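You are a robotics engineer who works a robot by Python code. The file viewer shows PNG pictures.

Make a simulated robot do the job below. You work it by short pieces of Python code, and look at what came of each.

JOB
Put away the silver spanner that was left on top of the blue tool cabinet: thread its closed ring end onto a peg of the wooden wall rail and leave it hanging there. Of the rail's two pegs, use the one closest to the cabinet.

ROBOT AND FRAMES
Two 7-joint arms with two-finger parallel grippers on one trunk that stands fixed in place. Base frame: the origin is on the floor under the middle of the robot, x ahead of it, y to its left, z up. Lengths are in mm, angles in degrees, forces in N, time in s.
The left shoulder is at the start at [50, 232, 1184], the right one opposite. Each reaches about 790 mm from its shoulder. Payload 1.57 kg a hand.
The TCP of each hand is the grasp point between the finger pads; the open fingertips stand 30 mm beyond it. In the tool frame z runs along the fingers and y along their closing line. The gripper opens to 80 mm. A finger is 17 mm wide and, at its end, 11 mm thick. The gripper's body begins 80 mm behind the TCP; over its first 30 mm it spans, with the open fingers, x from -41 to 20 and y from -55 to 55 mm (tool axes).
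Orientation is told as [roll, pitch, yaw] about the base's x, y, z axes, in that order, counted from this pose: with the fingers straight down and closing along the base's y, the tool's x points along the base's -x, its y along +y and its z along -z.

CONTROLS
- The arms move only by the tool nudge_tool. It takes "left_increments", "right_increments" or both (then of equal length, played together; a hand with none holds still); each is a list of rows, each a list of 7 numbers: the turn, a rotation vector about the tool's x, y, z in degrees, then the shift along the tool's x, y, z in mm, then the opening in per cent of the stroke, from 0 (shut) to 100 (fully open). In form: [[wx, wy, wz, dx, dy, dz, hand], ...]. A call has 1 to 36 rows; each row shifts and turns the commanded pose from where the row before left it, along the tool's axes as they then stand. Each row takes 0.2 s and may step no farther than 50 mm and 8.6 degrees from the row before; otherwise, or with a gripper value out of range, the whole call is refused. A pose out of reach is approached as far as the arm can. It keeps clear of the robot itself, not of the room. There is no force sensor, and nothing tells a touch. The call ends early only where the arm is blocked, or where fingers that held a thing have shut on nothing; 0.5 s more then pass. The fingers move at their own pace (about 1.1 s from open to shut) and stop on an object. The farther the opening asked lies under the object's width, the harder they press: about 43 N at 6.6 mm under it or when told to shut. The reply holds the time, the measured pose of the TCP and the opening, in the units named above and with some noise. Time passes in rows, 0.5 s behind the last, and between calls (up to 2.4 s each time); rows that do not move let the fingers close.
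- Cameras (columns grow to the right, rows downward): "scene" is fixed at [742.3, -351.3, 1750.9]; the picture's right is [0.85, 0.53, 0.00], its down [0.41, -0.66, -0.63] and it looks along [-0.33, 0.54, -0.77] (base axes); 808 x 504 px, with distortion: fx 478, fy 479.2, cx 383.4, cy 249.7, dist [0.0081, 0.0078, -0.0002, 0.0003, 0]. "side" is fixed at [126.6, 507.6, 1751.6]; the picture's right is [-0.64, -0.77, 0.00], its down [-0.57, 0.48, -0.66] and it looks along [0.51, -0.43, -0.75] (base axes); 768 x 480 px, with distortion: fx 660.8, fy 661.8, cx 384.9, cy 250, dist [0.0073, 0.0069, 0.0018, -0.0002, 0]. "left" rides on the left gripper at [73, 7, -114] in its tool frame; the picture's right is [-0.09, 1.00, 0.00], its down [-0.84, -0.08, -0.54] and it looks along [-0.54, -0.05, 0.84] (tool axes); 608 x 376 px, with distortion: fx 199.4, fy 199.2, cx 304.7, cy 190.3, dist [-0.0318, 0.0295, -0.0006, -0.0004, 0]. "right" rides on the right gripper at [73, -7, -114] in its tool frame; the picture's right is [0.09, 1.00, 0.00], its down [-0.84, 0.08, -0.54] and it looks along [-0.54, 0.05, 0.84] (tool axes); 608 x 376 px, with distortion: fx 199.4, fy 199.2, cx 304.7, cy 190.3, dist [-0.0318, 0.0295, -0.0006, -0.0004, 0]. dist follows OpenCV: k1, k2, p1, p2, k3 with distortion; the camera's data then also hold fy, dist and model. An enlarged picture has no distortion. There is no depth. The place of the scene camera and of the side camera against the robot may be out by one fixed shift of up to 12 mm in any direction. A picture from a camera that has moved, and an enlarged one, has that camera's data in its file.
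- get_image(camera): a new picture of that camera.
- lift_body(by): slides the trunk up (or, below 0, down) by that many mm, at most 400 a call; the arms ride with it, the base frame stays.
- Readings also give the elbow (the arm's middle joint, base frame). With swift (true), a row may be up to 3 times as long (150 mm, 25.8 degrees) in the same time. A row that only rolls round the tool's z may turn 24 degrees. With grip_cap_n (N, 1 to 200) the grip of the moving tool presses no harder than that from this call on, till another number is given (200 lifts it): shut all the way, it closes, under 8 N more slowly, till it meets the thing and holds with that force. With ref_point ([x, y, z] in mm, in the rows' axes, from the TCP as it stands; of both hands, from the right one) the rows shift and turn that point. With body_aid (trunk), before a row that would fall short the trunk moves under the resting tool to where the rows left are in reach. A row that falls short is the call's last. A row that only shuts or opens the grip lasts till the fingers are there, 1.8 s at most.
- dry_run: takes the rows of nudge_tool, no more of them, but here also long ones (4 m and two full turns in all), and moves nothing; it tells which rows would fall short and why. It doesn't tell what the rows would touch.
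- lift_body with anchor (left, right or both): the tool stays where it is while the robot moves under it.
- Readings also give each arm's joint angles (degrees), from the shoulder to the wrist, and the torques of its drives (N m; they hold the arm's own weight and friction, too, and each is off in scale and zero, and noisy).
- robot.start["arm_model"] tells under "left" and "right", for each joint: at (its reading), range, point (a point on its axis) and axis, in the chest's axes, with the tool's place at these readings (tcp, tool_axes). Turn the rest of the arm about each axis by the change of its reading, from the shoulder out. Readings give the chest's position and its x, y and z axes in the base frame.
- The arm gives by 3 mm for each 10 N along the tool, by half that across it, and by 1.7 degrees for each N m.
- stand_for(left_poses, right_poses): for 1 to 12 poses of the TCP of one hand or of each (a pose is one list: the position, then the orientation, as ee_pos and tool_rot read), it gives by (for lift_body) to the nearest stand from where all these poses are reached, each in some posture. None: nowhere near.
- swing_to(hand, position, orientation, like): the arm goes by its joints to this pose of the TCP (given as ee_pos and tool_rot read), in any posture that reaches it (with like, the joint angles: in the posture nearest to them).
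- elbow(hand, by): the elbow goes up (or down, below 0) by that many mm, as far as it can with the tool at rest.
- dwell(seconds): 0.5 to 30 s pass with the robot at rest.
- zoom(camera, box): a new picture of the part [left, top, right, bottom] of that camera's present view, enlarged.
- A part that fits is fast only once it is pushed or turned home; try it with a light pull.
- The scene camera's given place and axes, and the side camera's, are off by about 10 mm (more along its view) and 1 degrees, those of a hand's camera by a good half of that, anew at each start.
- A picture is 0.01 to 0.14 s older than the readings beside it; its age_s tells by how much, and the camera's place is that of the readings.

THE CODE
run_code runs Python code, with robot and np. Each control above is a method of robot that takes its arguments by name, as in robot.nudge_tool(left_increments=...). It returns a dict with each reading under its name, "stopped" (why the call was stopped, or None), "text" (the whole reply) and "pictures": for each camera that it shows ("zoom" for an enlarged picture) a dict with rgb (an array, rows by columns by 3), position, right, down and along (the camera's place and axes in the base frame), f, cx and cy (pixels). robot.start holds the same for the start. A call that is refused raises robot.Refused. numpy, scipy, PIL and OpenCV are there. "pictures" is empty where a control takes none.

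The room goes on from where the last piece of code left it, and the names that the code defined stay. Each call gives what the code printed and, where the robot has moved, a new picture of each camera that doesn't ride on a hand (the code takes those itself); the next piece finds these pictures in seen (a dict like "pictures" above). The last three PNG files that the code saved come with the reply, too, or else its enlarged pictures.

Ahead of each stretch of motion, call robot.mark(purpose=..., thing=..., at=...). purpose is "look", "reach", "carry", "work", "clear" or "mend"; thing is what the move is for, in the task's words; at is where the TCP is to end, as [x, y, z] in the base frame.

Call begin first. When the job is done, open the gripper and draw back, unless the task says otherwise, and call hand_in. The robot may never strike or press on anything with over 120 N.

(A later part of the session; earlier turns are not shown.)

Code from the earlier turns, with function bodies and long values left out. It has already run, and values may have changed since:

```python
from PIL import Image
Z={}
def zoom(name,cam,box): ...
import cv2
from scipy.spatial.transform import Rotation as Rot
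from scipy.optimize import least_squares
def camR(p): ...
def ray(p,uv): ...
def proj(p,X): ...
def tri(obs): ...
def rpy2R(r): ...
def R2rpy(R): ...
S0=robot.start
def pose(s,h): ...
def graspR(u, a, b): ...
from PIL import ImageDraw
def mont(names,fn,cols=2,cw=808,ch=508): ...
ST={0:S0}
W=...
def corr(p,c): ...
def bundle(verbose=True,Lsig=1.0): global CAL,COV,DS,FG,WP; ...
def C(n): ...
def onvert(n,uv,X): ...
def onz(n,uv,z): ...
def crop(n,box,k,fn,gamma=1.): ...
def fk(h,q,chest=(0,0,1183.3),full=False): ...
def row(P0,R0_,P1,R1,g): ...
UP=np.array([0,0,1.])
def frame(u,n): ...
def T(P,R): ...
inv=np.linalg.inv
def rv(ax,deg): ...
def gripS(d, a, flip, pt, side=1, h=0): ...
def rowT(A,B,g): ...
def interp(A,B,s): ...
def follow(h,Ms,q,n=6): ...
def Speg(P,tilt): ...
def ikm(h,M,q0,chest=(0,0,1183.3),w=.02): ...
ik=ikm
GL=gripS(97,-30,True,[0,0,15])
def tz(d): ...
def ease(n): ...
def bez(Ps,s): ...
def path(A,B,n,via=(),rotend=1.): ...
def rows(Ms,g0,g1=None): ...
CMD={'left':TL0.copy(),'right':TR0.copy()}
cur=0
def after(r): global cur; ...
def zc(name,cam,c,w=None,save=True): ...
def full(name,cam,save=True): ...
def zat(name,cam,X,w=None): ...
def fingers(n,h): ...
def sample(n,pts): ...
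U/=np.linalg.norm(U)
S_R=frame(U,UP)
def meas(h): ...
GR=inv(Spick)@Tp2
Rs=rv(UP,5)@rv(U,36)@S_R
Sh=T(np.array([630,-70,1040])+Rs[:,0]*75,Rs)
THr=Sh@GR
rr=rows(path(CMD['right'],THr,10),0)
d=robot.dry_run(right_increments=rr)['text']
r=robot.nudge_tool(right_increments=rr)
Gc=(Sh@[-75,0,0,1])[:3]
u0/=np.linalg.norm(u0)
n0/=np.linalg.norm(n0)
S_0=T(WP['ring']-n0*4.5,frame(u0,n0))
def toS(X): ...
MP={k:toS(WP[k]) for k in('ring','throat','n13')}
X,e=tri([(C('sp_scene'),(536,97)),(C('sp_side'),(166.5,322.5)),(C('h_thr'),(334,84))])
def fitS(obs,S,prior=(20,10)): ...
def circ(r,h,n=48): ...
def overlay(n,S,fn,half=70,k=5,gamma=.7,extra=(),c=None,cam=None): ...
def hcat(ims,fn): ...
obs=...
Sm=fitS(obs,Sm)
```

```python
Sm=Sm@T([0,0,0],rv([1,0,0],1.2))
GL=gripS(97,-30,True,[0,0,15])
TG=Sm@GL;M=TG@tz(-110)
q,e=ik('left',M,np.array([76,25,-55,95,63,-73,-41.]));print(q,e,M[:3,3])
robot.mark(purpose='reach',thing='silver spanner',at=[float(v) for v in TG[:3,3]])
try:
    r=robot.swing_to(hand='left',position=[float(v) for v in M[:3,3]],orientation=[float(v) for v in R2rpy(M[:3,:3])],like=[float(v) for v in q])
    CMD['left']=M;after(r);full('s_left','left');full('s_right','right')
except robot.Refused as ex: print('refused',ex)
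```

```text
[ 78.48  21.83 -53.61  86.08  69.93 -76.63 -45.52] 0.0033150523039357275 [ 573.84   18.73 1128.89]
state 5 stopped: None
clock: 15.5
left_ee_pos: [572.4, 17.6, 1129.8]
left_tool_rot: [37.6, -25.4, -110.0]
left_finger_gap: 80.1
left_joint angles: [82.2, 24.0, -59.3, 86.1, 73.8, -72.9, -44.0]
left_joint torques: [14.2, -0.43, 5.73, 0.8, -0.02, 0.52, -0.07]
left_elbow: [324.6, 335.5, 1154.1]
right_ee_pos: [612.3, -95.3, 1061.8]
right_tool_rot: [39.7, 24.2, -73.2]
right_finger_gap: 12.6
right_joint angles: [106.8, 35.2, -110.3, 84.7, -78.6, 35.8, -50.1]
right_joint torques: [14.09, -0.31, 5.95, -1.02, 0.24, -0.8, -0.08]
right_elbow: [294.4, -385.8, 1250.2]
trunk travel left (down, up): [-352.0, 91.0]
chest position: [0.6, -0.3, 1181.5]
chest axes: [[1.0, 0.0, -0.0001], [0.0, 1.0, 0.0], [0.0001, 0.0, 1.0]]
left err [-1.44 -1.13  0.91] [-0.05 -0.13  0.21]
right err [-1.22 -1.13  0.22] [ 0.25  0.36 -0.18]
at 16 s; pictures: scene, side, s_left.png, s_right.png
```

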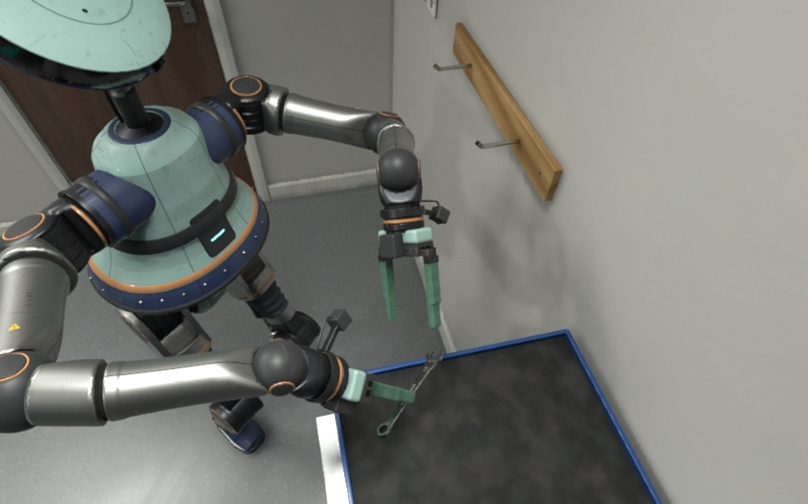

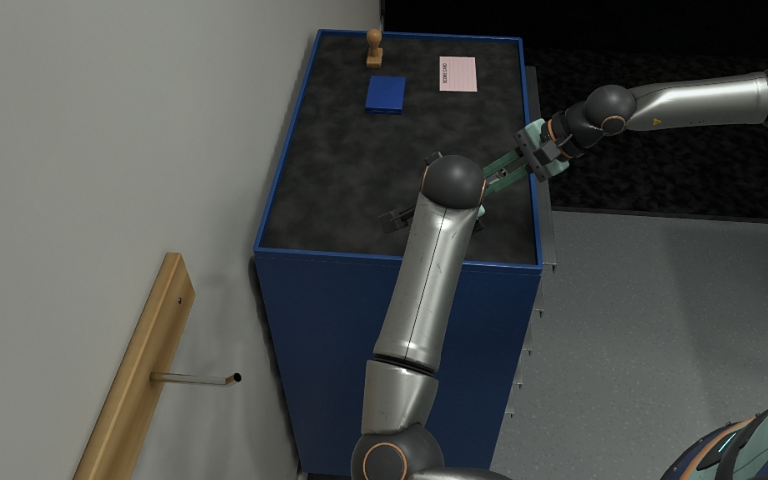

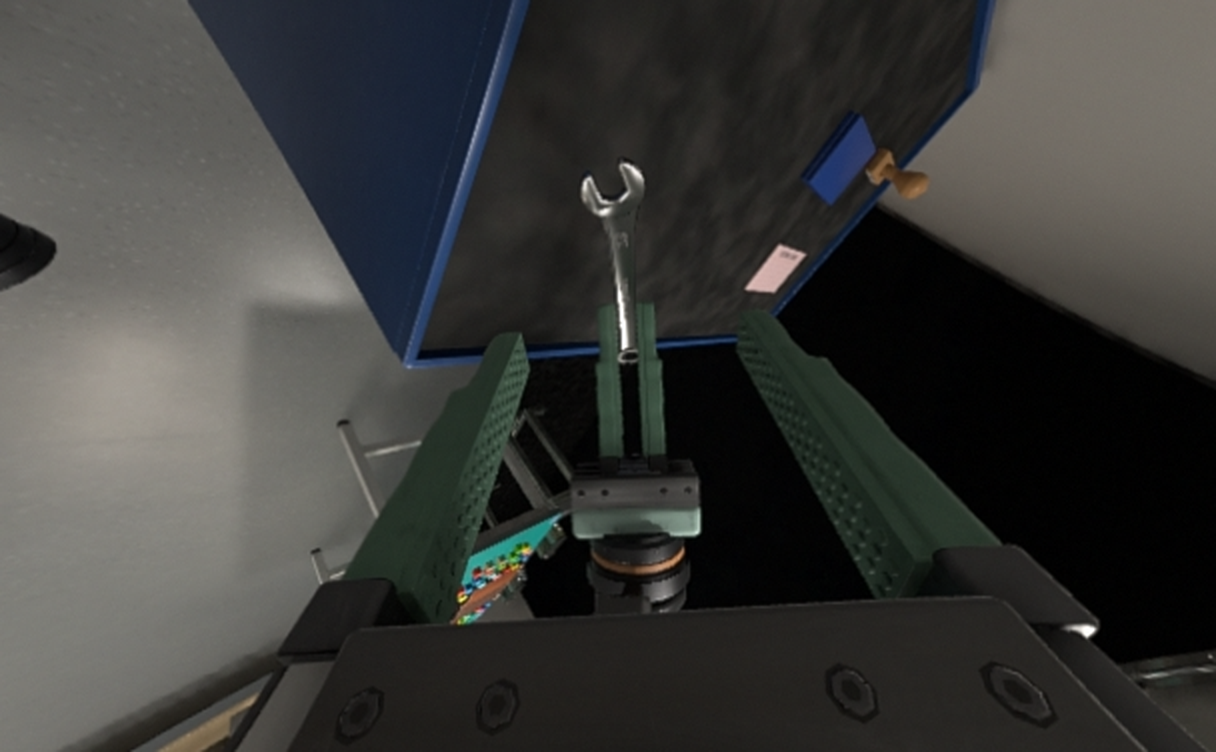

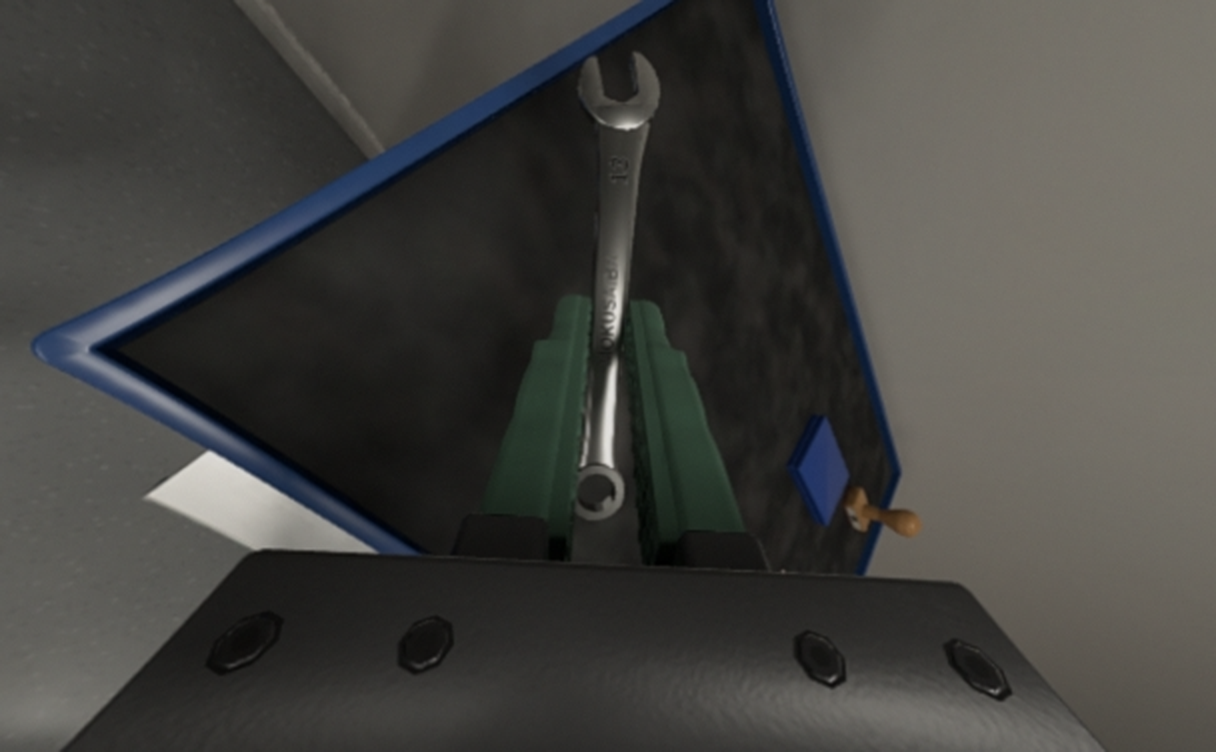

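```python
zat('s_l2','left',(Sm@[-100,0,0,1])[:3],200)
for k in MP:print(k,proj(C('s_l2'),(Sm@np.r_[MP[k],1])[:3]))
TRm=meas('right')
for p_ in([73,-7,-114],[95,-7,-110],[90,-7,-140],[8.5,0,30]):print(p_,(inv(TG)@TRm@np.r_[p_,1])[:3])
# housing centre from the two fixed cameras
full('fs','scene',False);full('fd','side',False)
X,e=tri([(C('fs'),(340,320)),(C('fd'),(547,155))]);print(X,e,(inv(TRm)@np.r_[X,1])[:3],(inv(TG)@np.r_[X,1])[:3])
A=meas('left');rr=rows(path(A,TG,9),100,32)
print(robot.dry_run(left_increments=rr+[[0,0,0,0,0,0,16]])['text'])
```

```text
ring [316.91 333.43]
throat [295.79  98.61]
n13 [302.63 156.89]
jA [273.36  96.72]
jB [313.27  82.57]
ringb [315.66 318.94]
[73, -7, -114] [-120.4   -13.94 -102.73]
[95, -7, -110] [-106.27  -14.24 -120.06]
[90, -7, -140] [-134.95  -15.19 -130.14]
[8.5, 0, 30] [-25.61  -0.57  22.9 ]
[ 515.34  -88.93 1181.54] [0.87 0.87] [  80.2    -9.17 -131.39] [-132.09  -16.86 -117.34]
rows 9 max deg 0.0 max mm 18.4
every row is in reach
at 16 s; pictures: scene, side, s_l2.png
```

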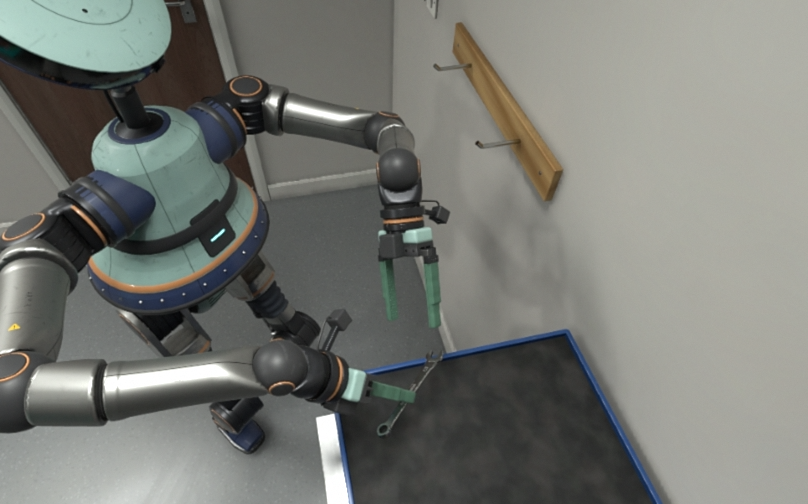

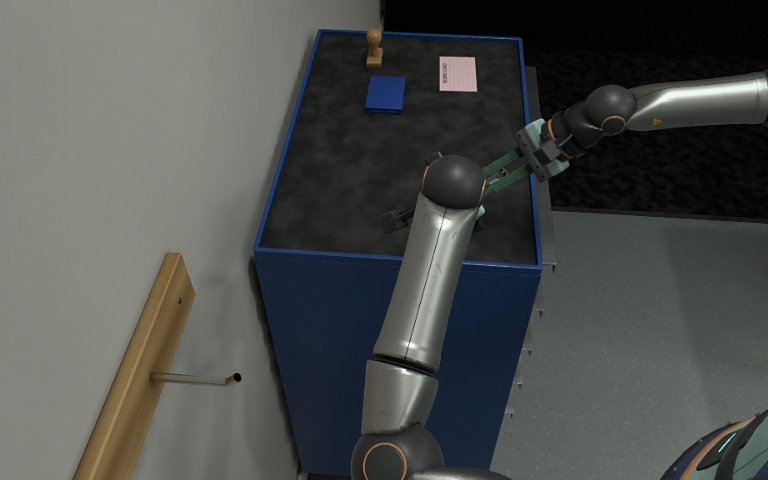

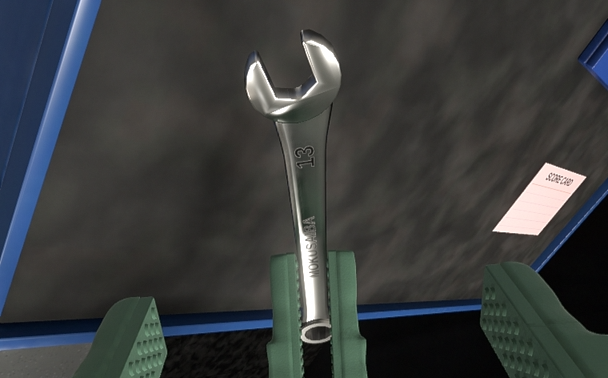

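```python
obs+=[('s_l2','ring',(316.5,333),1),('s_l2','n13',(305,157),1)]
S2=fitS(obs,Sm);S2=S2@T([0,0,0],rv([1,0,0],-np.degrees(Rot.from_matrix(Sm[:3,:3].T@S2[:3,:3]).as_rotvec())[0]));Sm=S2
GL=gripS(94,-30,True,[0,0,15]);TG=Sm@GL
A=meas('left');rr=rows(path(A,TG,9),100,32)
for i,r_ in enumerate(rr): r_[6]=max(32,100-10*(i+1))
r=robot.nudge_tool(left_increments=rr);CMD['left']=TG;after(r)
Gc=(Sm@[-94,0,0,1])[:3]
zat('t_left','left',Gc,200);zat('t_right','right',Gc,200)
fingers('t_right','left');print((inv(meas('left'))@Sm@[-94,0,0,1]))
```

```text
fit [-0.   -0.07 -0.09 -1.43  0.08 -0.13] sd [0.18 0.52 0.33 5.83 0.21 0.17] res [ 0.3  0.2  0.7 -0.3  0.3 -1.1 -0.4 -0.2  0.3 -0.8 -0.3 -0.6 -1.6 -0.9 -0.   0.2  0.5  0.3 -1.6 -0. ]
rows 9 max deg 0.1 max mm 18.6
state 6 stopped: None
clock: 17.6
left_ee_pos: [624.7, -40.9, 1048.9]
left_tool_rot: [37.3, -25.2, -110.2]
left_finger_gap: 25.7
left_joint angles: [77.8, 10.3, -63.8, 66.1, 68.2, -62.2, -51.7]
left_joint torques: [14.87, -0.89, 5.19, 1.74, -0.13, 0.72, -0.03]
left_elbow: [337.3, 270.0, 1128.0]
right_ee_pos: [612.3, -95.3, 1061.8]
right_tool_rot: [39.7, 24.2, -73.2]
right_finger_gap: 12.6
right_joint angles: [106.8, 35.2, -110.3, 84.7, -78.6, 35.8, -50.1]
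right_joint torques: [13.56, -0.35, 5.93, -1.08, 0.33, -0.74, -0.08]
right_elbow: [294.4, -385.8, 1250.2]
left joints allow a turn about the tool's z of: [120.0, -250.0]
trunk travel left (down, up): [-352.0, 91.0]
chest position: [0.6, -0.4, 1181.4]
chest axes: [[1.0, 0.0, -0.0001], [0.0, 1.0, 0.0001], [0.0001, -0.0001, 1.0]]
left err [ 0.99  1.57 -1.25] [ 0.09  0.06 -0.05]
right err [-1.22 -1.13  0.22] [ 0.25  0.36 -0.18]
t_right left -1 -1 [246.94 247.31]
t_right left -1 1 [349.37 257.1 ]
t_right left 1 -1 [250.45 202.78]
t_right left 1 1 [348.13 212.81]
[-2.19 -0.07 14.48  1.  ]
at 18 s; pictures: scene, side, t_left.png, t_right.png
```

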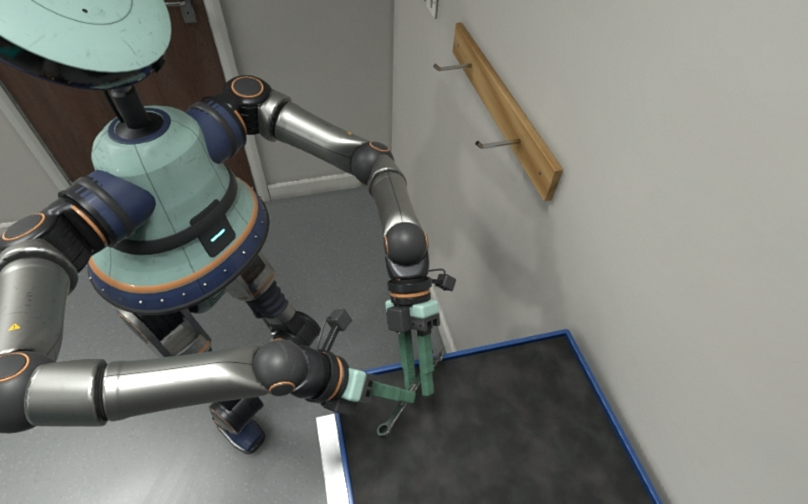

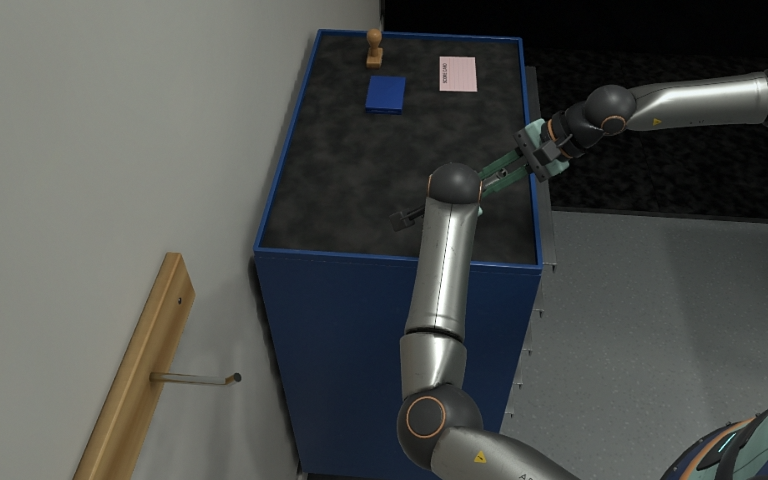

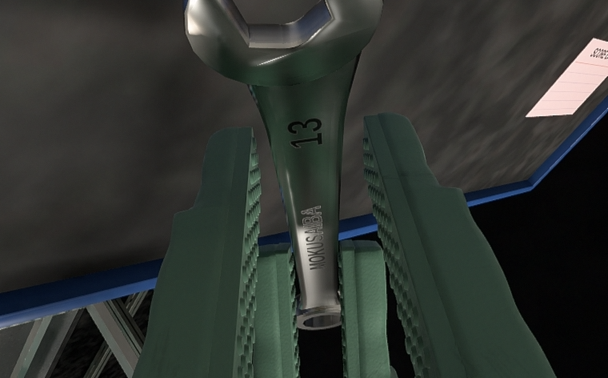

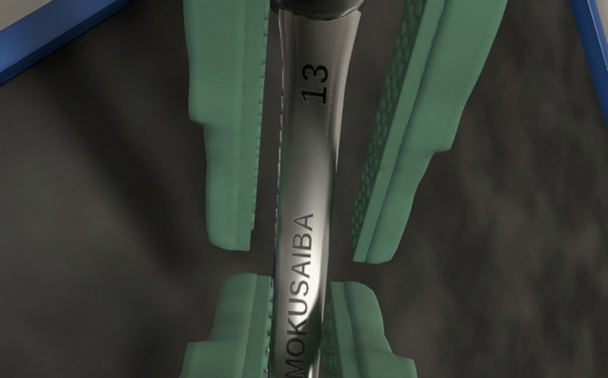

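```python
e=proj(C('t_left'),(Sm@np.r_[MP['n13'],1])[:3])-[305,133];print(e)
assert abs(e[0])<7
r=robot.nudge_tool(left_increments=[[0,0,0,0,0,0,0]],grip_cap_n=30);after(r)
zat('u_left','left',Gc,200);zat('u_right','right',Gc,200)
```

```text
[-7.68  4.4 ]
Traceback (most recent call last):
  File "code29", line 3, in <module>
    assert abs(e[0])<7
           ^^^^^^^^^^^
AssertionError
at 18 s; pictures: none, as the robot has not moved
```

```python
print(proj(C('t_right'),(Sm@np.r_[MP['n13'],1])[:3])-[315,84],proj(C('t_left'),(Sm@np.r_[MP['ring'],1])[:3])-[321.5,321]);fingers('t_left','left')
r=robot.nudge_tool(left_increments=[[0,0,0,0,0.7,0,26],[0,0,0,0,0,0,0]],grip_cap_n=30);after(r)
zat('u_left','left',Gc,200);zat('u_right','right',Gc,200)
```

```text
[-0.53 -1.19] [-3.52  2.47]
t_left left -1 -1 [251.11 183.96]
t_left left -1 1 [356.52 174.58]
t_left left 1 -1 [242.71 127.16]
t_left left 1 1 [354.36 116.62]
state 7 stopped: None
clock: 18.7
left_ee_pos: [625.5, -41.6, 1048.7]
left_tool_rot: [37.1, -25.1, -110.2]
left_finger_gap: 13.5
left_joint angles: [77.9, 10.3, -63.8, 65.7, 68.4, -62.4, -52.1]
left_joint torques: [16.79, -0.85, 6.12, 1.99, -0.1, 0.91, -0.03]
left_elbow: [341.2, 267.7, 1129.6]
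right_ee_pos: [612.3, -94.4, 1063.4]
right_tool_rot: [39.9, 24.4, -73.2]
right_finger_gap: 12.6
right_joint angles: [106.8, 35.2, -110.2, 84.7, -78.6, 35.7, -50.1]
right_joint torques: [12.89, -0.59, 5.15, -0.3, 0.37, -0.41, -0.08]
right_elbow: [293.3, -387.3, 1247.1]
left joints allow a turn about the tool's z of: [120.0, -250.0]
trunk travel left (down, up): [-352.0, 91.0]
chest position: [0.6, -0.3, 1181.4]
chest axes: [[1.0, 0.0, -0.0001], [0.0, 1.0, 0.0], [0.0001, 0.0, 1.0]]
left err [ 1.79  0.87 -1.45] [ 0.25  0.19 -0.14]
right err [-1.22 -0.23  1.82] [ 0.49  0.24 -0.26]
at 19 s; pictures: scene, side, u_left.png, u_right.png
```

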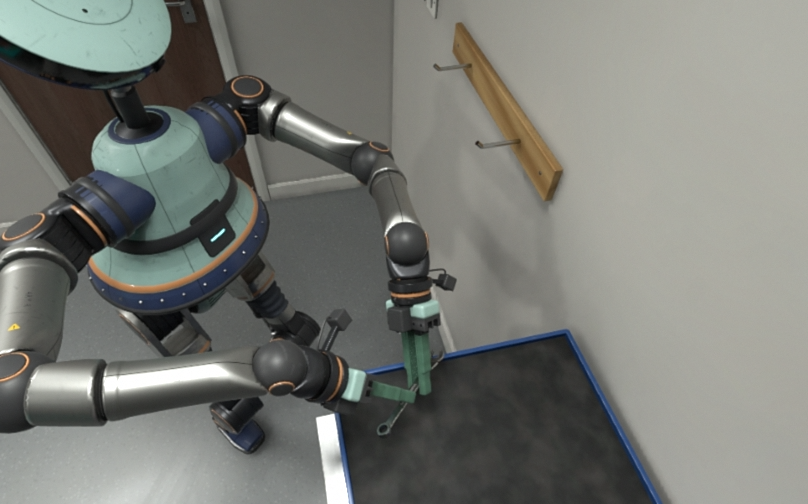

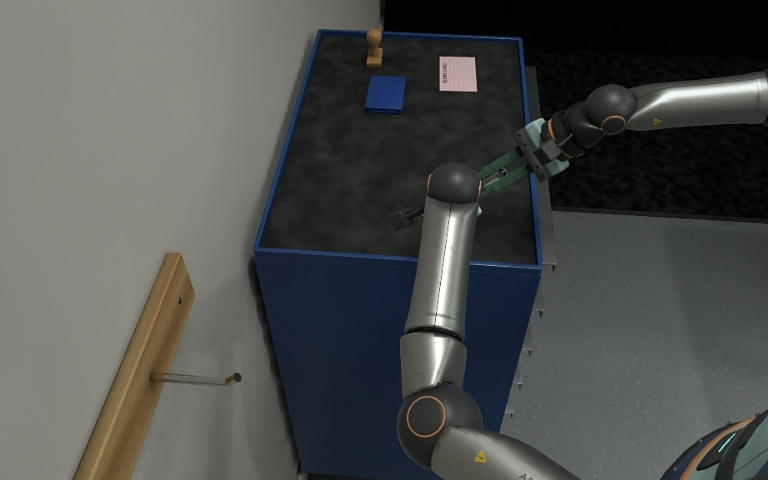

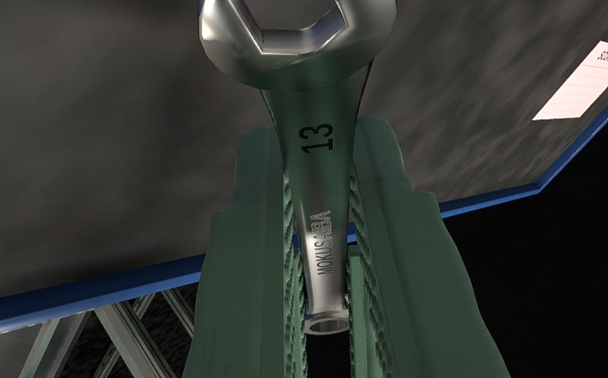

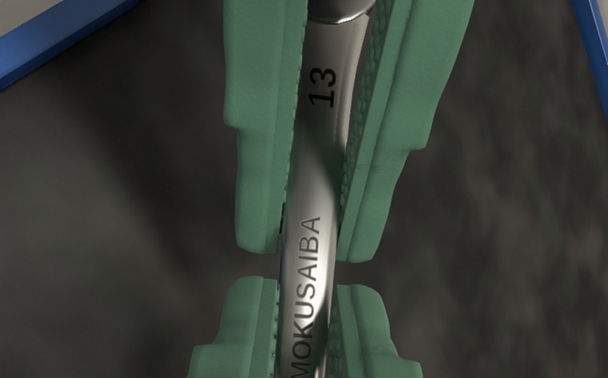

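```python
A=CMD['right'];B=A@tz(-100);B[:3,3]+=[0,-30,10]
rr=[[0,0,0,0,0,0,40]]+rows(path(A,B,7),40,100)
d=robot.dry_run(right_increments=rr)['text'];print(d);assert 'every row' in d
robot.mark(purpose='clear',thing='silver spanner',at=[float(v) for v in B[:3,3]])
r=robot.nudge_tool(right_increments=rr);CMD['right']=B;after(r)
zat('v_left','left',Gc,200);zat('v_right','right',(Sm@[-65,0,0,1])[:3],260);zat('v_scene','scene',(Sm@[-75,0,0,1])[:3],180)
```

```text
rows 7 max deg 0.0 max mm 26.3
every row is in reach
state 8 stopped: None
clock: 21.1
left_ee_pos: [625.7, -41.8, 1049.0]
left_tool_rot: [37.1, -25.1, -110.2]
left_finger_gap: 13.4
left_joint angles: [77.9, 10.2, -63.8, 65.6, 68.4, -62.4, -52.1]
left_joint torques: [15.77, -0.71, 5.62, 2.14, -0.03, 0.71, -0.04]
left_elbow: [341.2, 267.7, 1129.6]
right_ee_pos: [559.4, -171.7, 1141.8]
right_tool_rot: [39.9, 23.9, -73.0]
right_finger_gap: 79.5
right_joint angles: [116.6, 52.0, -105.9, 96.4, -73.2, 48.3, -55.7]
right_joint torques: [11.74, -2.67, 5.76, -1.07, 0.34, -0.6, -0.11]
right_elbow: [230.4, -451.0, 1266.2]
right joints allow a turn about the tool's z of: [250.0, -110.0]
trunk travel left (down, up): [-352.0, 91.0]
chest position: [0.6, -0.3, 1181.4]
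chest axes: [[1.0, 0.0, -0.0001], [0.0, 1.0, 0.0001], [0.0001, -0.0001, 1.0]]
left err [ 1.99  0.67 -1.15] [ 0.25  0.19 -0.14]
right err [-1.79  0.99  0.16] [ 0.01  0.09 -0.06]
at 21 s; pictures: scene, side, v_left.png, v_right.png, v_scene.png
```

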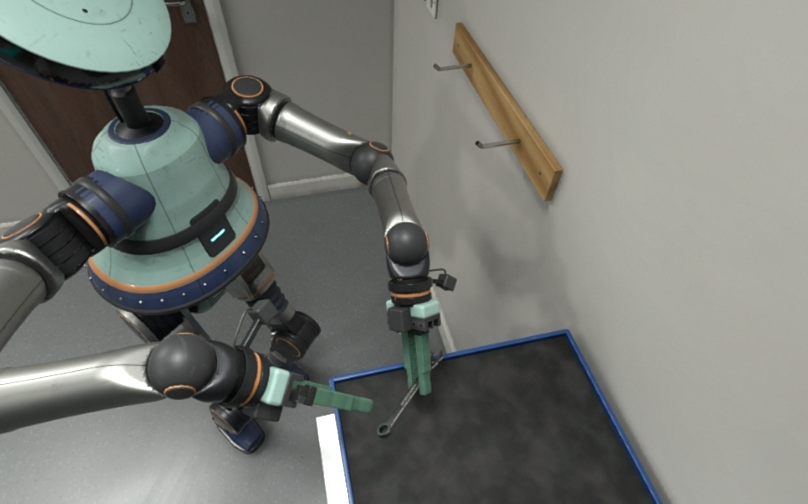

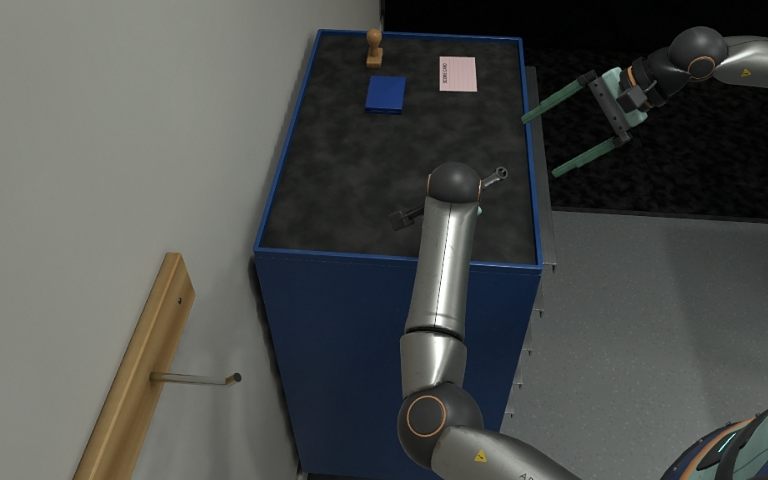

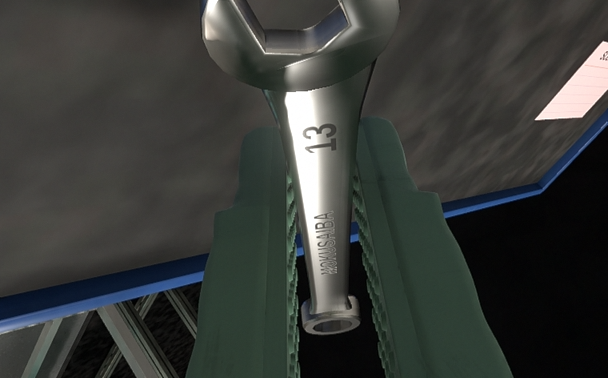

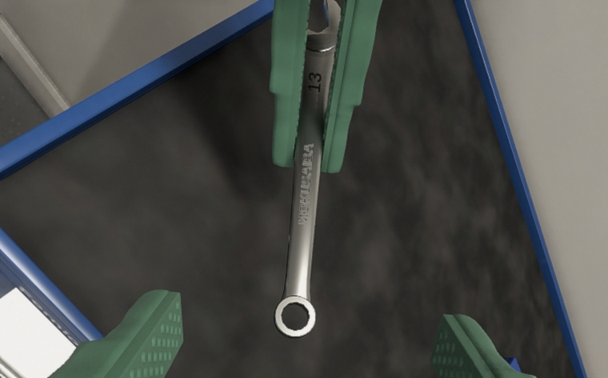

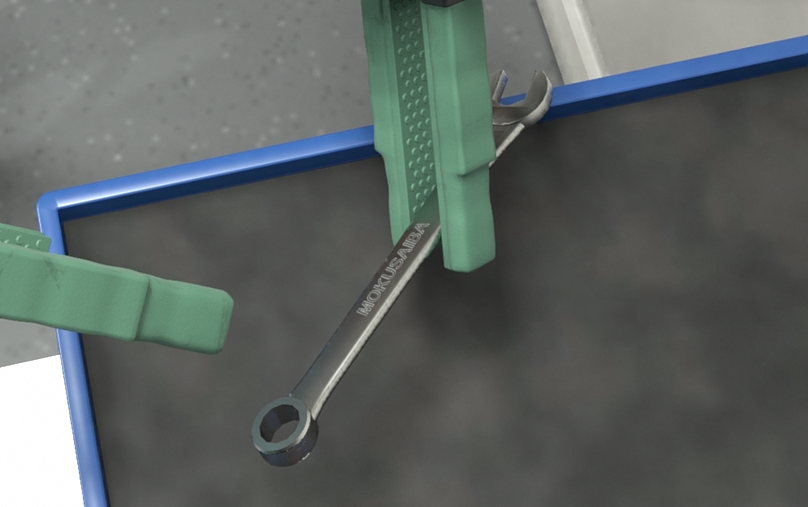

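```python
zat('v_rr','right',Sm[:3,3],76);zat('v_rs','side',Sm[:3,3],96);zat('v_rl','left',Sm[:3,3],76)
obs=[('v_scene','ring',(279.5,422.5),1),('v_right','ring',(295,316.5),1),('v_right','n13',(314.5,83),1),('v_left','ring',(331,326),1),('v_left','n13',(320,137.5),1.5),('v_left','jA',(264,29),2)]
Sm=fitS(obs,Sm)
hcat([overlay('v_scene',Sm,None,45,5),overlay('v_rs',Sm,None,75,3),overlay('v_rr',Sm,None,90,2),overlay('v_rl',Sm,None,100,2)],'a.png')
```

```text
fit [ 0.91  3.66  1.55 25.1  -0.86 -0.27] sd [0.22 0.39 0.32 3.94 0.19 0.2 ] res [ 0.3  1.7  3.5 -1.   5.3 -0.2 -3.2  1.4 -3.  -1.2  0.1  0.9]
at 21 s; pictures: v_rs.png, v_rl.png, a.png
```

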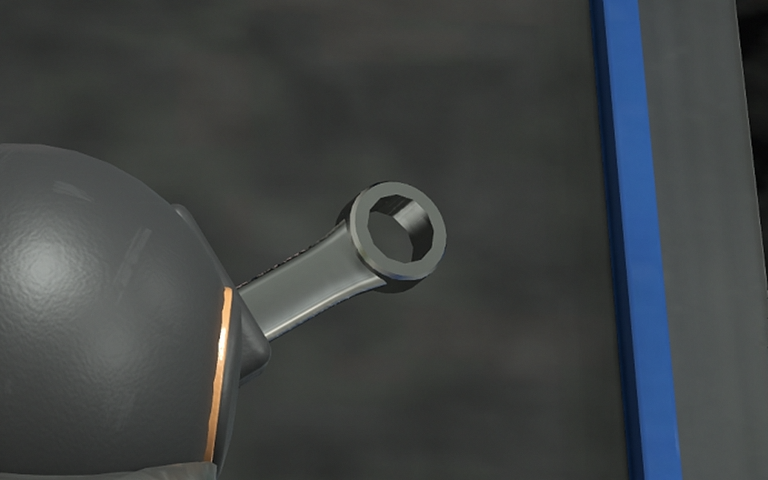

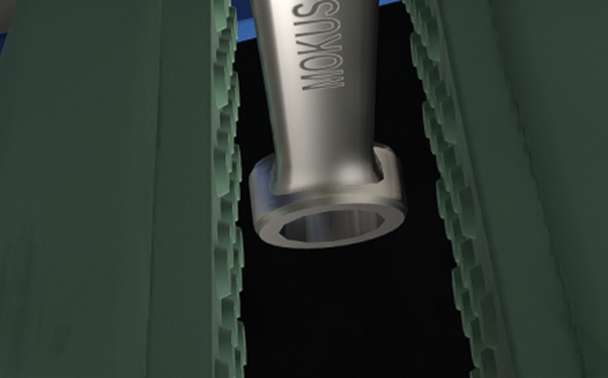

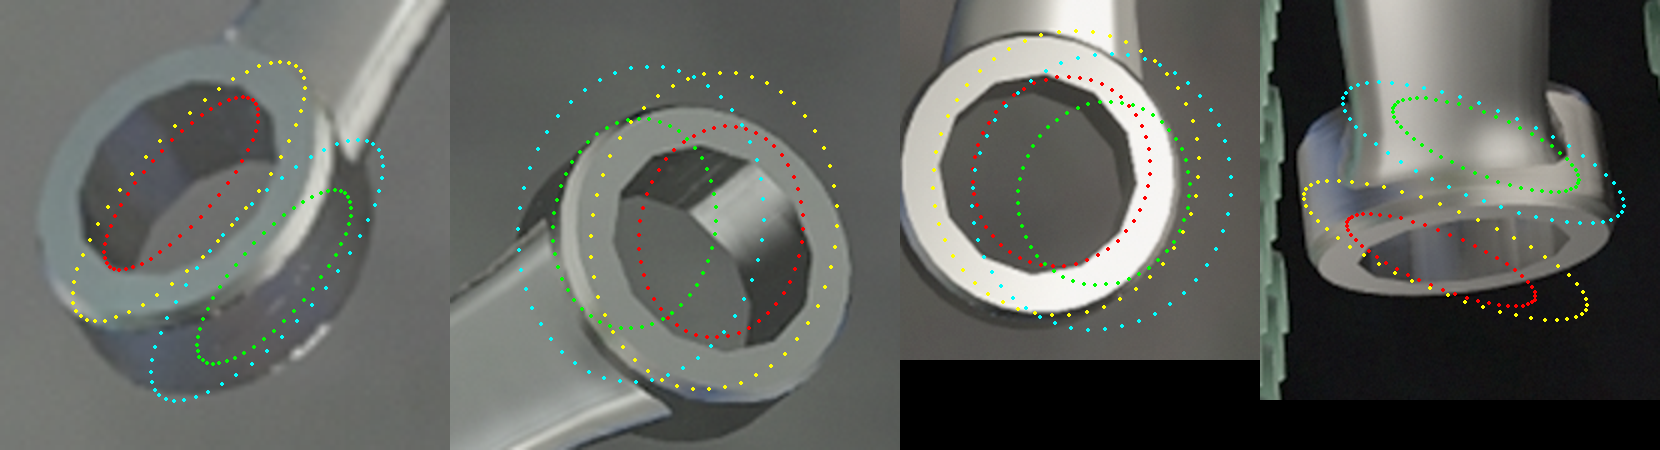

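```python
def camT(p): return T(np.array(p['position']),camR(p))
HC={h:inv(T(*pose(S0,h)))@camT(S0['pictures'][h]) for h in('left','right')}
for n in('s_l2','t_left','u_left','v_left','v_rl','h_right','t_right','v_right'):
    h=Z[n]['cam'];D=inv(T(*pose(ST[Z[n]['st']],h)))@camT(Z[n])@inv(HC[h]);print(n,D[:3,3],np.degrees(Rot.from_matrix(D[:3,:3]).as_rotvec()),Z[n]['cx'],Z[n]['cy'],Z[n]['f'])
print(robot.get_image(camera='left')['text'])
fingers('s_l2','left');fingers('v_left','left');fingers('v_right','left');fingers('v_right','right')
Sm=Sm@T([0,0,0],rv([1,0,0],-25))
obs=[('v_scene','ring',(279.5,422.5),1),('v_rs','ring',(401,229.5),1),('v_right','n13',(314.5,83),3),('v_left','n13',(320,137.5),6),('v_right','ring',(295,316.5),3),('v_left','ring',(331,326),3)]
Sm=fitS(obs,Sm,(20,2))
hcat([overlay('v_scene',Sm,None,45,5),overlay('v_rs',Sm,None,75,3),overlay('v_rr',Sm,None,90,2),overlay('v_rl',Sm,None,100,2)],'a.png')
```

```text
s_l2 [ 1.99  1.27 -0.18] [ 0.14 -0.11 -0.18] 287.5 369.0 601.6
t_left [-0.3   2.27  0.5 ] [ 0.08 -0.08 -0.06] 278.3 209.3 601.6
u_left [-0.15  3.06 -1.43] [ 0.11  0.1  -0.06] 284.4 210.8 601.6
v_left [-0.08  3.18 -1.31] [ 0.1   0.1  -0.11] 287.5 210.8 601.6
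v_rl [-0.08  3.18 -1.31] [ 0.1   0.1  -0.11] 213.2 -77.1 1588.2
h_right [-0.83 -0.89 -1.78] [-0.05  0.06  0.06] 302.9 301.4 462.2
t_right [ 0.63  0.07 -1.39] [-0.09  0.06 -0.05] 299.7 402.5 601.6
v_right [-1.98 -0.8  -1.13] [ 0.02  0.07 -0.13] 312.4 398.4 462.6
taken
s_l2 left -1 -1 [164.1  357.94]
s_l2 left -1 1 [474.7  331.19]
s_l2 left 1 -1 [150.4 303.2]
s_l2 left 1 1 [479.23 273.15]
v_left left -1 -1 [280.43 181.25]
v_left left -1 1 [338.07 176.16]
v_left left 1 -1 [273.35 124.63]
v_left left 1 1 [334.35 118.92]
v_right left -1 -1 [292.47 167.73]
v_right left -1 1 [320.41 171.38]
v_right left 1 -1 [293.73 148.78]
v_right left 1 1 [320.83 152.43]
v_right right -1 -1 [185.48 335.76]
v_right right -1 1 [432.53 355.03]
v_right right 1 -1 [182.34 286.8 ]
v_right right 1 1 [444.39 308.66]
fit [-0.75 -2.83 -1.02  0.01  0.43 -0.65] sd [0.22 0.24 0.31 2.   0.57 0.44] res [ 0.4  0.2  0.3 -0.3  1.5 -0.6 -1.2 -0.5  0.6 -0.8 -2.  -0.2]
at 21 s; pictures: a.png
```

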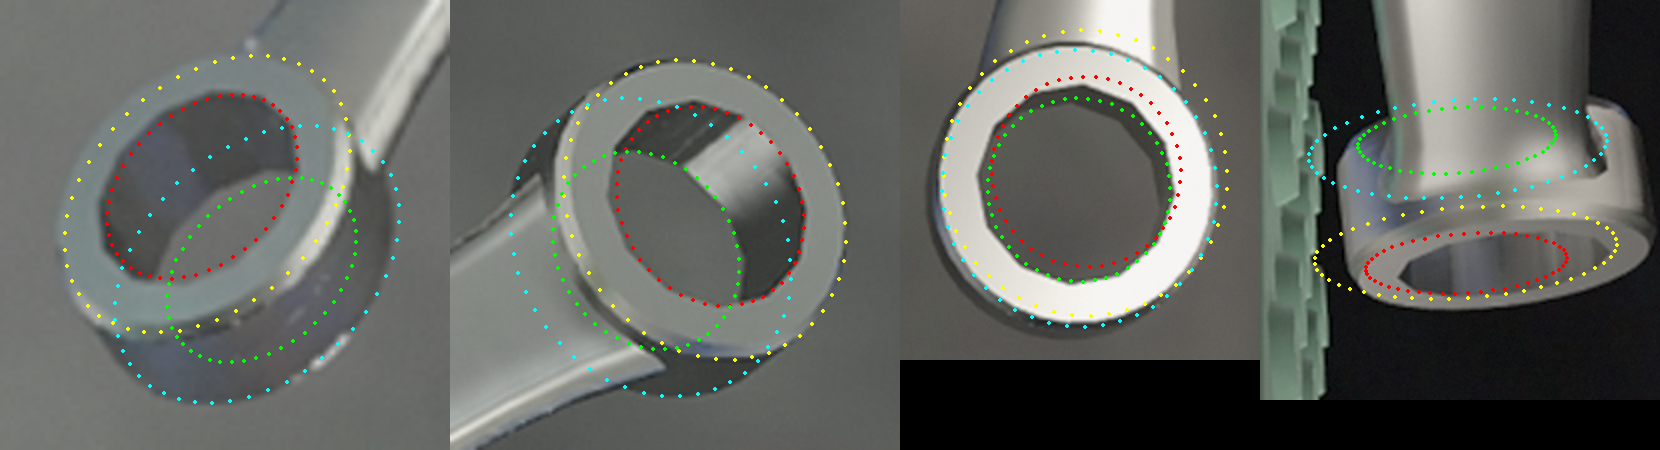

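```python
def fkT(st,h):
    s=ST[st];P,R=fk(h,s[h+'_joint angles'],s['chest position']);u_,_,vt=np.linalg.svd(R);return T(P,u_@vt)
for n in('f1_left','s_l2','t_left','u_left','v_left','f1_right','h_right','g_right','l_right','o_right','t_right','u_right','v_right'):
    h=Z[n]['cam'];st=Z[n]['st'];print(n,st,'cam in reading',(inv(T(*pose(ST[st],h)))@camT(Z[n]))[:3,3],'cam in fk',(inv(fkT(st,h))@camT(Z[n]))[:3,3],'cam',Z[n]['position'],Z[n]['cx'],Z[n]['cy'])
def shift(a,b,box):
    g=lambda n:Z[n]['rgb'].astype(np.float32).mean(2)
    A=g(a)[box[1]:box[3],box[0]:box[2]];m=cv2.matchTemplate(g(b),A,cv2.TM_CCOEFF_NORMED);_,v,_,l=cv2.minMaxLoc(m)
    return np.array(l)-box[:2]-np.array([Z[b]['cx']-Z[a]['cx'],Z[b]['cy']-Z[a]['cy']]),v
print('right bg',shift('t_right','u_right',(10,10,150,200)),shift('t_right','u_right',(500,10,595,200)))
print('left bg',shift('t_left','u_left',(480,50,590,200)),shift('u_left','v_left',(480,50,590,200)))
zat('v_c1','right',WP['c1'],100);print(proj(C('v_c1'),WP['c1']))
zat('v_c1l','left',WP['c1'],100);print(proj(C('v_c1l'),WP['c1']))
```

```text
f1_left 0 cam in reading [  72.29    4.83 -114.93] cam in fk [  72.85    6.48 -114.62] cam [ 119.5  215.8 1425.9] 701.0 274.9
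s_l2 5 cam in reading [  74.52    6.15 -114.96] cam in fk [  72.42    4.97 -116.26] cam [ 548.   141.4 1183.5] 287.5 369.0
t_left 6 cam in reading [  72.16    7.18 -114.32] cam in fk [  74.1     5.87 -115.39] cam [ 601.6   80.4 1104.4] 278.3 209.3
u_left 7 cam in reading [  71.94    8.04 -116.47] cam in fk [  71.65    6.86 -116.4 ] cam [ 602.4   80.5 1106.7] 284.4 210.8
v_left 8 cam in reading [  72.02    8.07 -116.35] cam in fk [  71.88    7.3  -116.73] cam [ 602.7   80.3 1106.9] 287.5 210.8
f1_right 0 cam in reading [  72.81   -6.48 -113.42] cam in fk [  72.32   -6.54 -113.63] cam [ 211.4    3.2 1407.5] 666.2 336.2
h_right 1 cam in reading [  71.87   -7.4  -115.28] cam in fk [  72.53   -6.62 -114.76] cam [ 629.2  -82.2 1153.7] 302.9 301.4
g_right 2 cam in reading [  72.17   -6.72 -115.55] cam in fk [  72.15   -6.13 -114.3 ] cam [ 632.5  -68.2 1125.8] 305.3 261.6
l_right 3 cam in reading [  73.5    -7.28 -114.37] cam in fk [  72.51   -6.83 -114.21] cam [ 628.6  -67.6 1144.5] 302.9 261.6
o_right 4 cam in reading [  73.29   -6.58 -114.87] cam in fk [  73.24   -6.41 -115.24] cam [ 527.6  -86.9 1168.6] 303.1 250.1
t_right 6 cam in reading [  73.3    -6.64 -114.88] cam in fk [  73.43   -7.04 -115.34] cam [ 527.8  -87.  1168.6] 299.7 402.5
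u_right 7 cam in reading [  71.17   -5.56 -114.  ] cam in fk [  71.77   -5.76 -114.89] cam [ 529.5  -87.9 1169.2] 305.9 405.5
v_right 8 cam in reading [  70.68   -7.41 -114.64] cam in fk [  71.97   -7.39 -115.46] cam [ 474.6 -165.3 1246.5] 312.4 398.4
right bg (array([10.8, -7. ]), 0.9760505557060242) (array([-4.2, -1. ]), 0.868226945400238)
left bg (array([0.9, 1.5]), 0.9987742304801941) (array([-0.1,  0. ]), 0.9955928921699524)
[300.82 192.57]
[300.74 193.5 ]
at 21 s; pictures: v_c1.png, v_c1l.png
```

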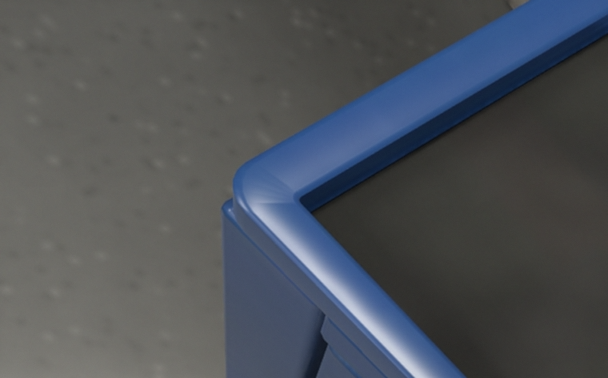

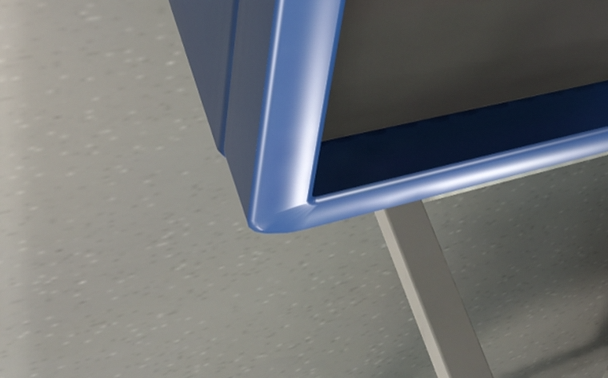

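```python
HCn={}
for h,sg in(('left',1),('right',-1)):
    Rs_=Rot.from_matrix([pose(ST[Z[n]['st']],h)[1].T@camR(Z[n]) for n in Z if Z[n]['cam']==h]).mean().as_matrix()
    HCn[h]=T([72.6,6.7*sg,-114.4],Rs_)
_pose=pose
EST={}
def est(st,h):
    if (st,h) not in EST:
        Ts=[T(*_pose(ST[st],h)),fkT(st,h),fkT(st,h)]
        cs=[n for n in Z if Z[n]['cam']==h and Z[n].get('st')==st]
        if cs:Ts.append(camT(Z[cs[0]])@inv(HCn[h]))
        EST[st,h]=T(np.mean([t[:3,3] for t in Ts],0),Rot.from_matrix([t[:3,:3] for t in Ts]).mean().as_matrix())
    return EST[st,h]
def pose(s,h):
    st=[k for k in ST if ST[k] is s][0];M=est(st,h);return M[:3,3].copy(),M[:3,:3].copy()
def fixcams():
    for n,p in Z.items():
        if p['cam'] in HCn:
            M=est(p['st'],p['cam'])@HCn[p['cam']];p['position']=M[:3,3];p['right'],p['down'],p['along']=M[:3,:3].T
TLcmd=M@inv(T(*_pose(ST[5],'left')))@TG@T([0,.7,0],np.eye(3))
fixcams()
W['c1']+=[('v_c1',(299,199),4),('v_c1l',(312,200),4)]
W['ring4']=[('o_scene',(279,422.5),1),('o_side',(587.5,127),1.5),('o_ring',(312,202.5),2)]
W['n4']=[('o_scene',(468.5,155.5),1.5),('o_side',(268.5,310.5),1.5),('o_right',(310,104),1),('s_l2',(305,157),1.5),('t_left',(305,133),2)]
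W['ring8']=[('v_scene',(279.5,422.5),1),('v_rs',(401,229.5),1),('v_right',(295,316.5),1),('v_rl',(331,226),2)]
bundle(False)
print(TLcmd[:3,3],est(8,'left')[:3,3],fkT(8,'left')[:3,3],R2rpy(TLcmd[:3,:3]),R2rpy(est(8,'left')[:3,:3]))
def pegpts(tip,bend,root,r=4.75):
    out=[]
    for a,b,ss in((tip,bend,(0,1)),(bend,root,(0,.25,.5,.75,1))):
        d=(b-a)/np.linalg.norm(b-a);e1=np.cross(d,UP);e1/=np.linalg.norm(e1);e2=np.cross(d,e1)
        for s in ss:out+=[a+(b-a)*s+r*(np.cos(t)*e1+np.sin(t)*e2) for t in np.linspace(0,2*np.pi,36,endpoint=False)]
    return np.array(out)
far=T([0,0,0],np.eye(3));pp=[(pegpts(WP['tip'],WP['bend'],WP['root']),'red')]
hcat([overlay('pg_scene',far,None,110,3,1,pp,c=(290,250)),overlay('pg_side',far,None,130,3,1,pp,c=(520,240))],'a.png')
d=WP['bend']-WP['tip'];print(np.linalg.norm(d),np.degrees(np.arcsin(d[2]/np.linalg.norm(d))),WP['root']-WP['bend'])
```

```text
cost 16.550237300434297 n 99 finger [ 8.25  0.95 30.05] [0.13 0.17 0.63]
scene [  9.47  -0.88 -18.82   0.14  -0.21  -0.49]
side [-4.59 -0.92 -4.48  0.21 -0.25  0.15]
left [-7.62 -2.1   8.09  0.01 -0.14  0.59]
right [ 0.09  6.   13.14  0.17  0.16  0.38]
ring [ 650.02 -124.78  968.81] [0.42 0.45 0.75]
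throat [665.77  17.98 965.15] [0.54 0.55 0.8 ]
n13 [663.62  -6.31 965.26] [0.49 0.5  0.75]
tip [ 500.85  402.35 1161.7 ] [0.64 0.74 0.78]
screw [ 637.76  397.61 1150.09] [0.78 0.82 0.87]
c1 [492.3  -98.64 968.74] [0.4  0.42 0.59]
c2 [806.58 215.39 968.82] [0.88 0.74 0.66]
bend [ 510.28  412.1  1150.05] [0.95 0.98 1.23]
root [ 567.44  468.9  1149.62] [0.93 0.99 1.1 ]
ring4 [ 623.98 -144.08 1043.46] [0.44 0.45 0.61]
n4 [ 630.2   -25.04 1040.83] [0.36 0.44 0.49]
ring8 [ 624.4  -144.38 1044.58] [0.38 0.44 0.51]
[ 625.33  -41.47 1049.45] [ 626.17  -41.69 1049.56] [ 626.55  -41.86 1048.98] [  37.24  -25.26 -110.33] [  37.08  -25.06 -110.18]
17.886632484807404 -40.64712657200483 [57.16 56.8  -0.43]
at 21 s; pictures: a.png
```

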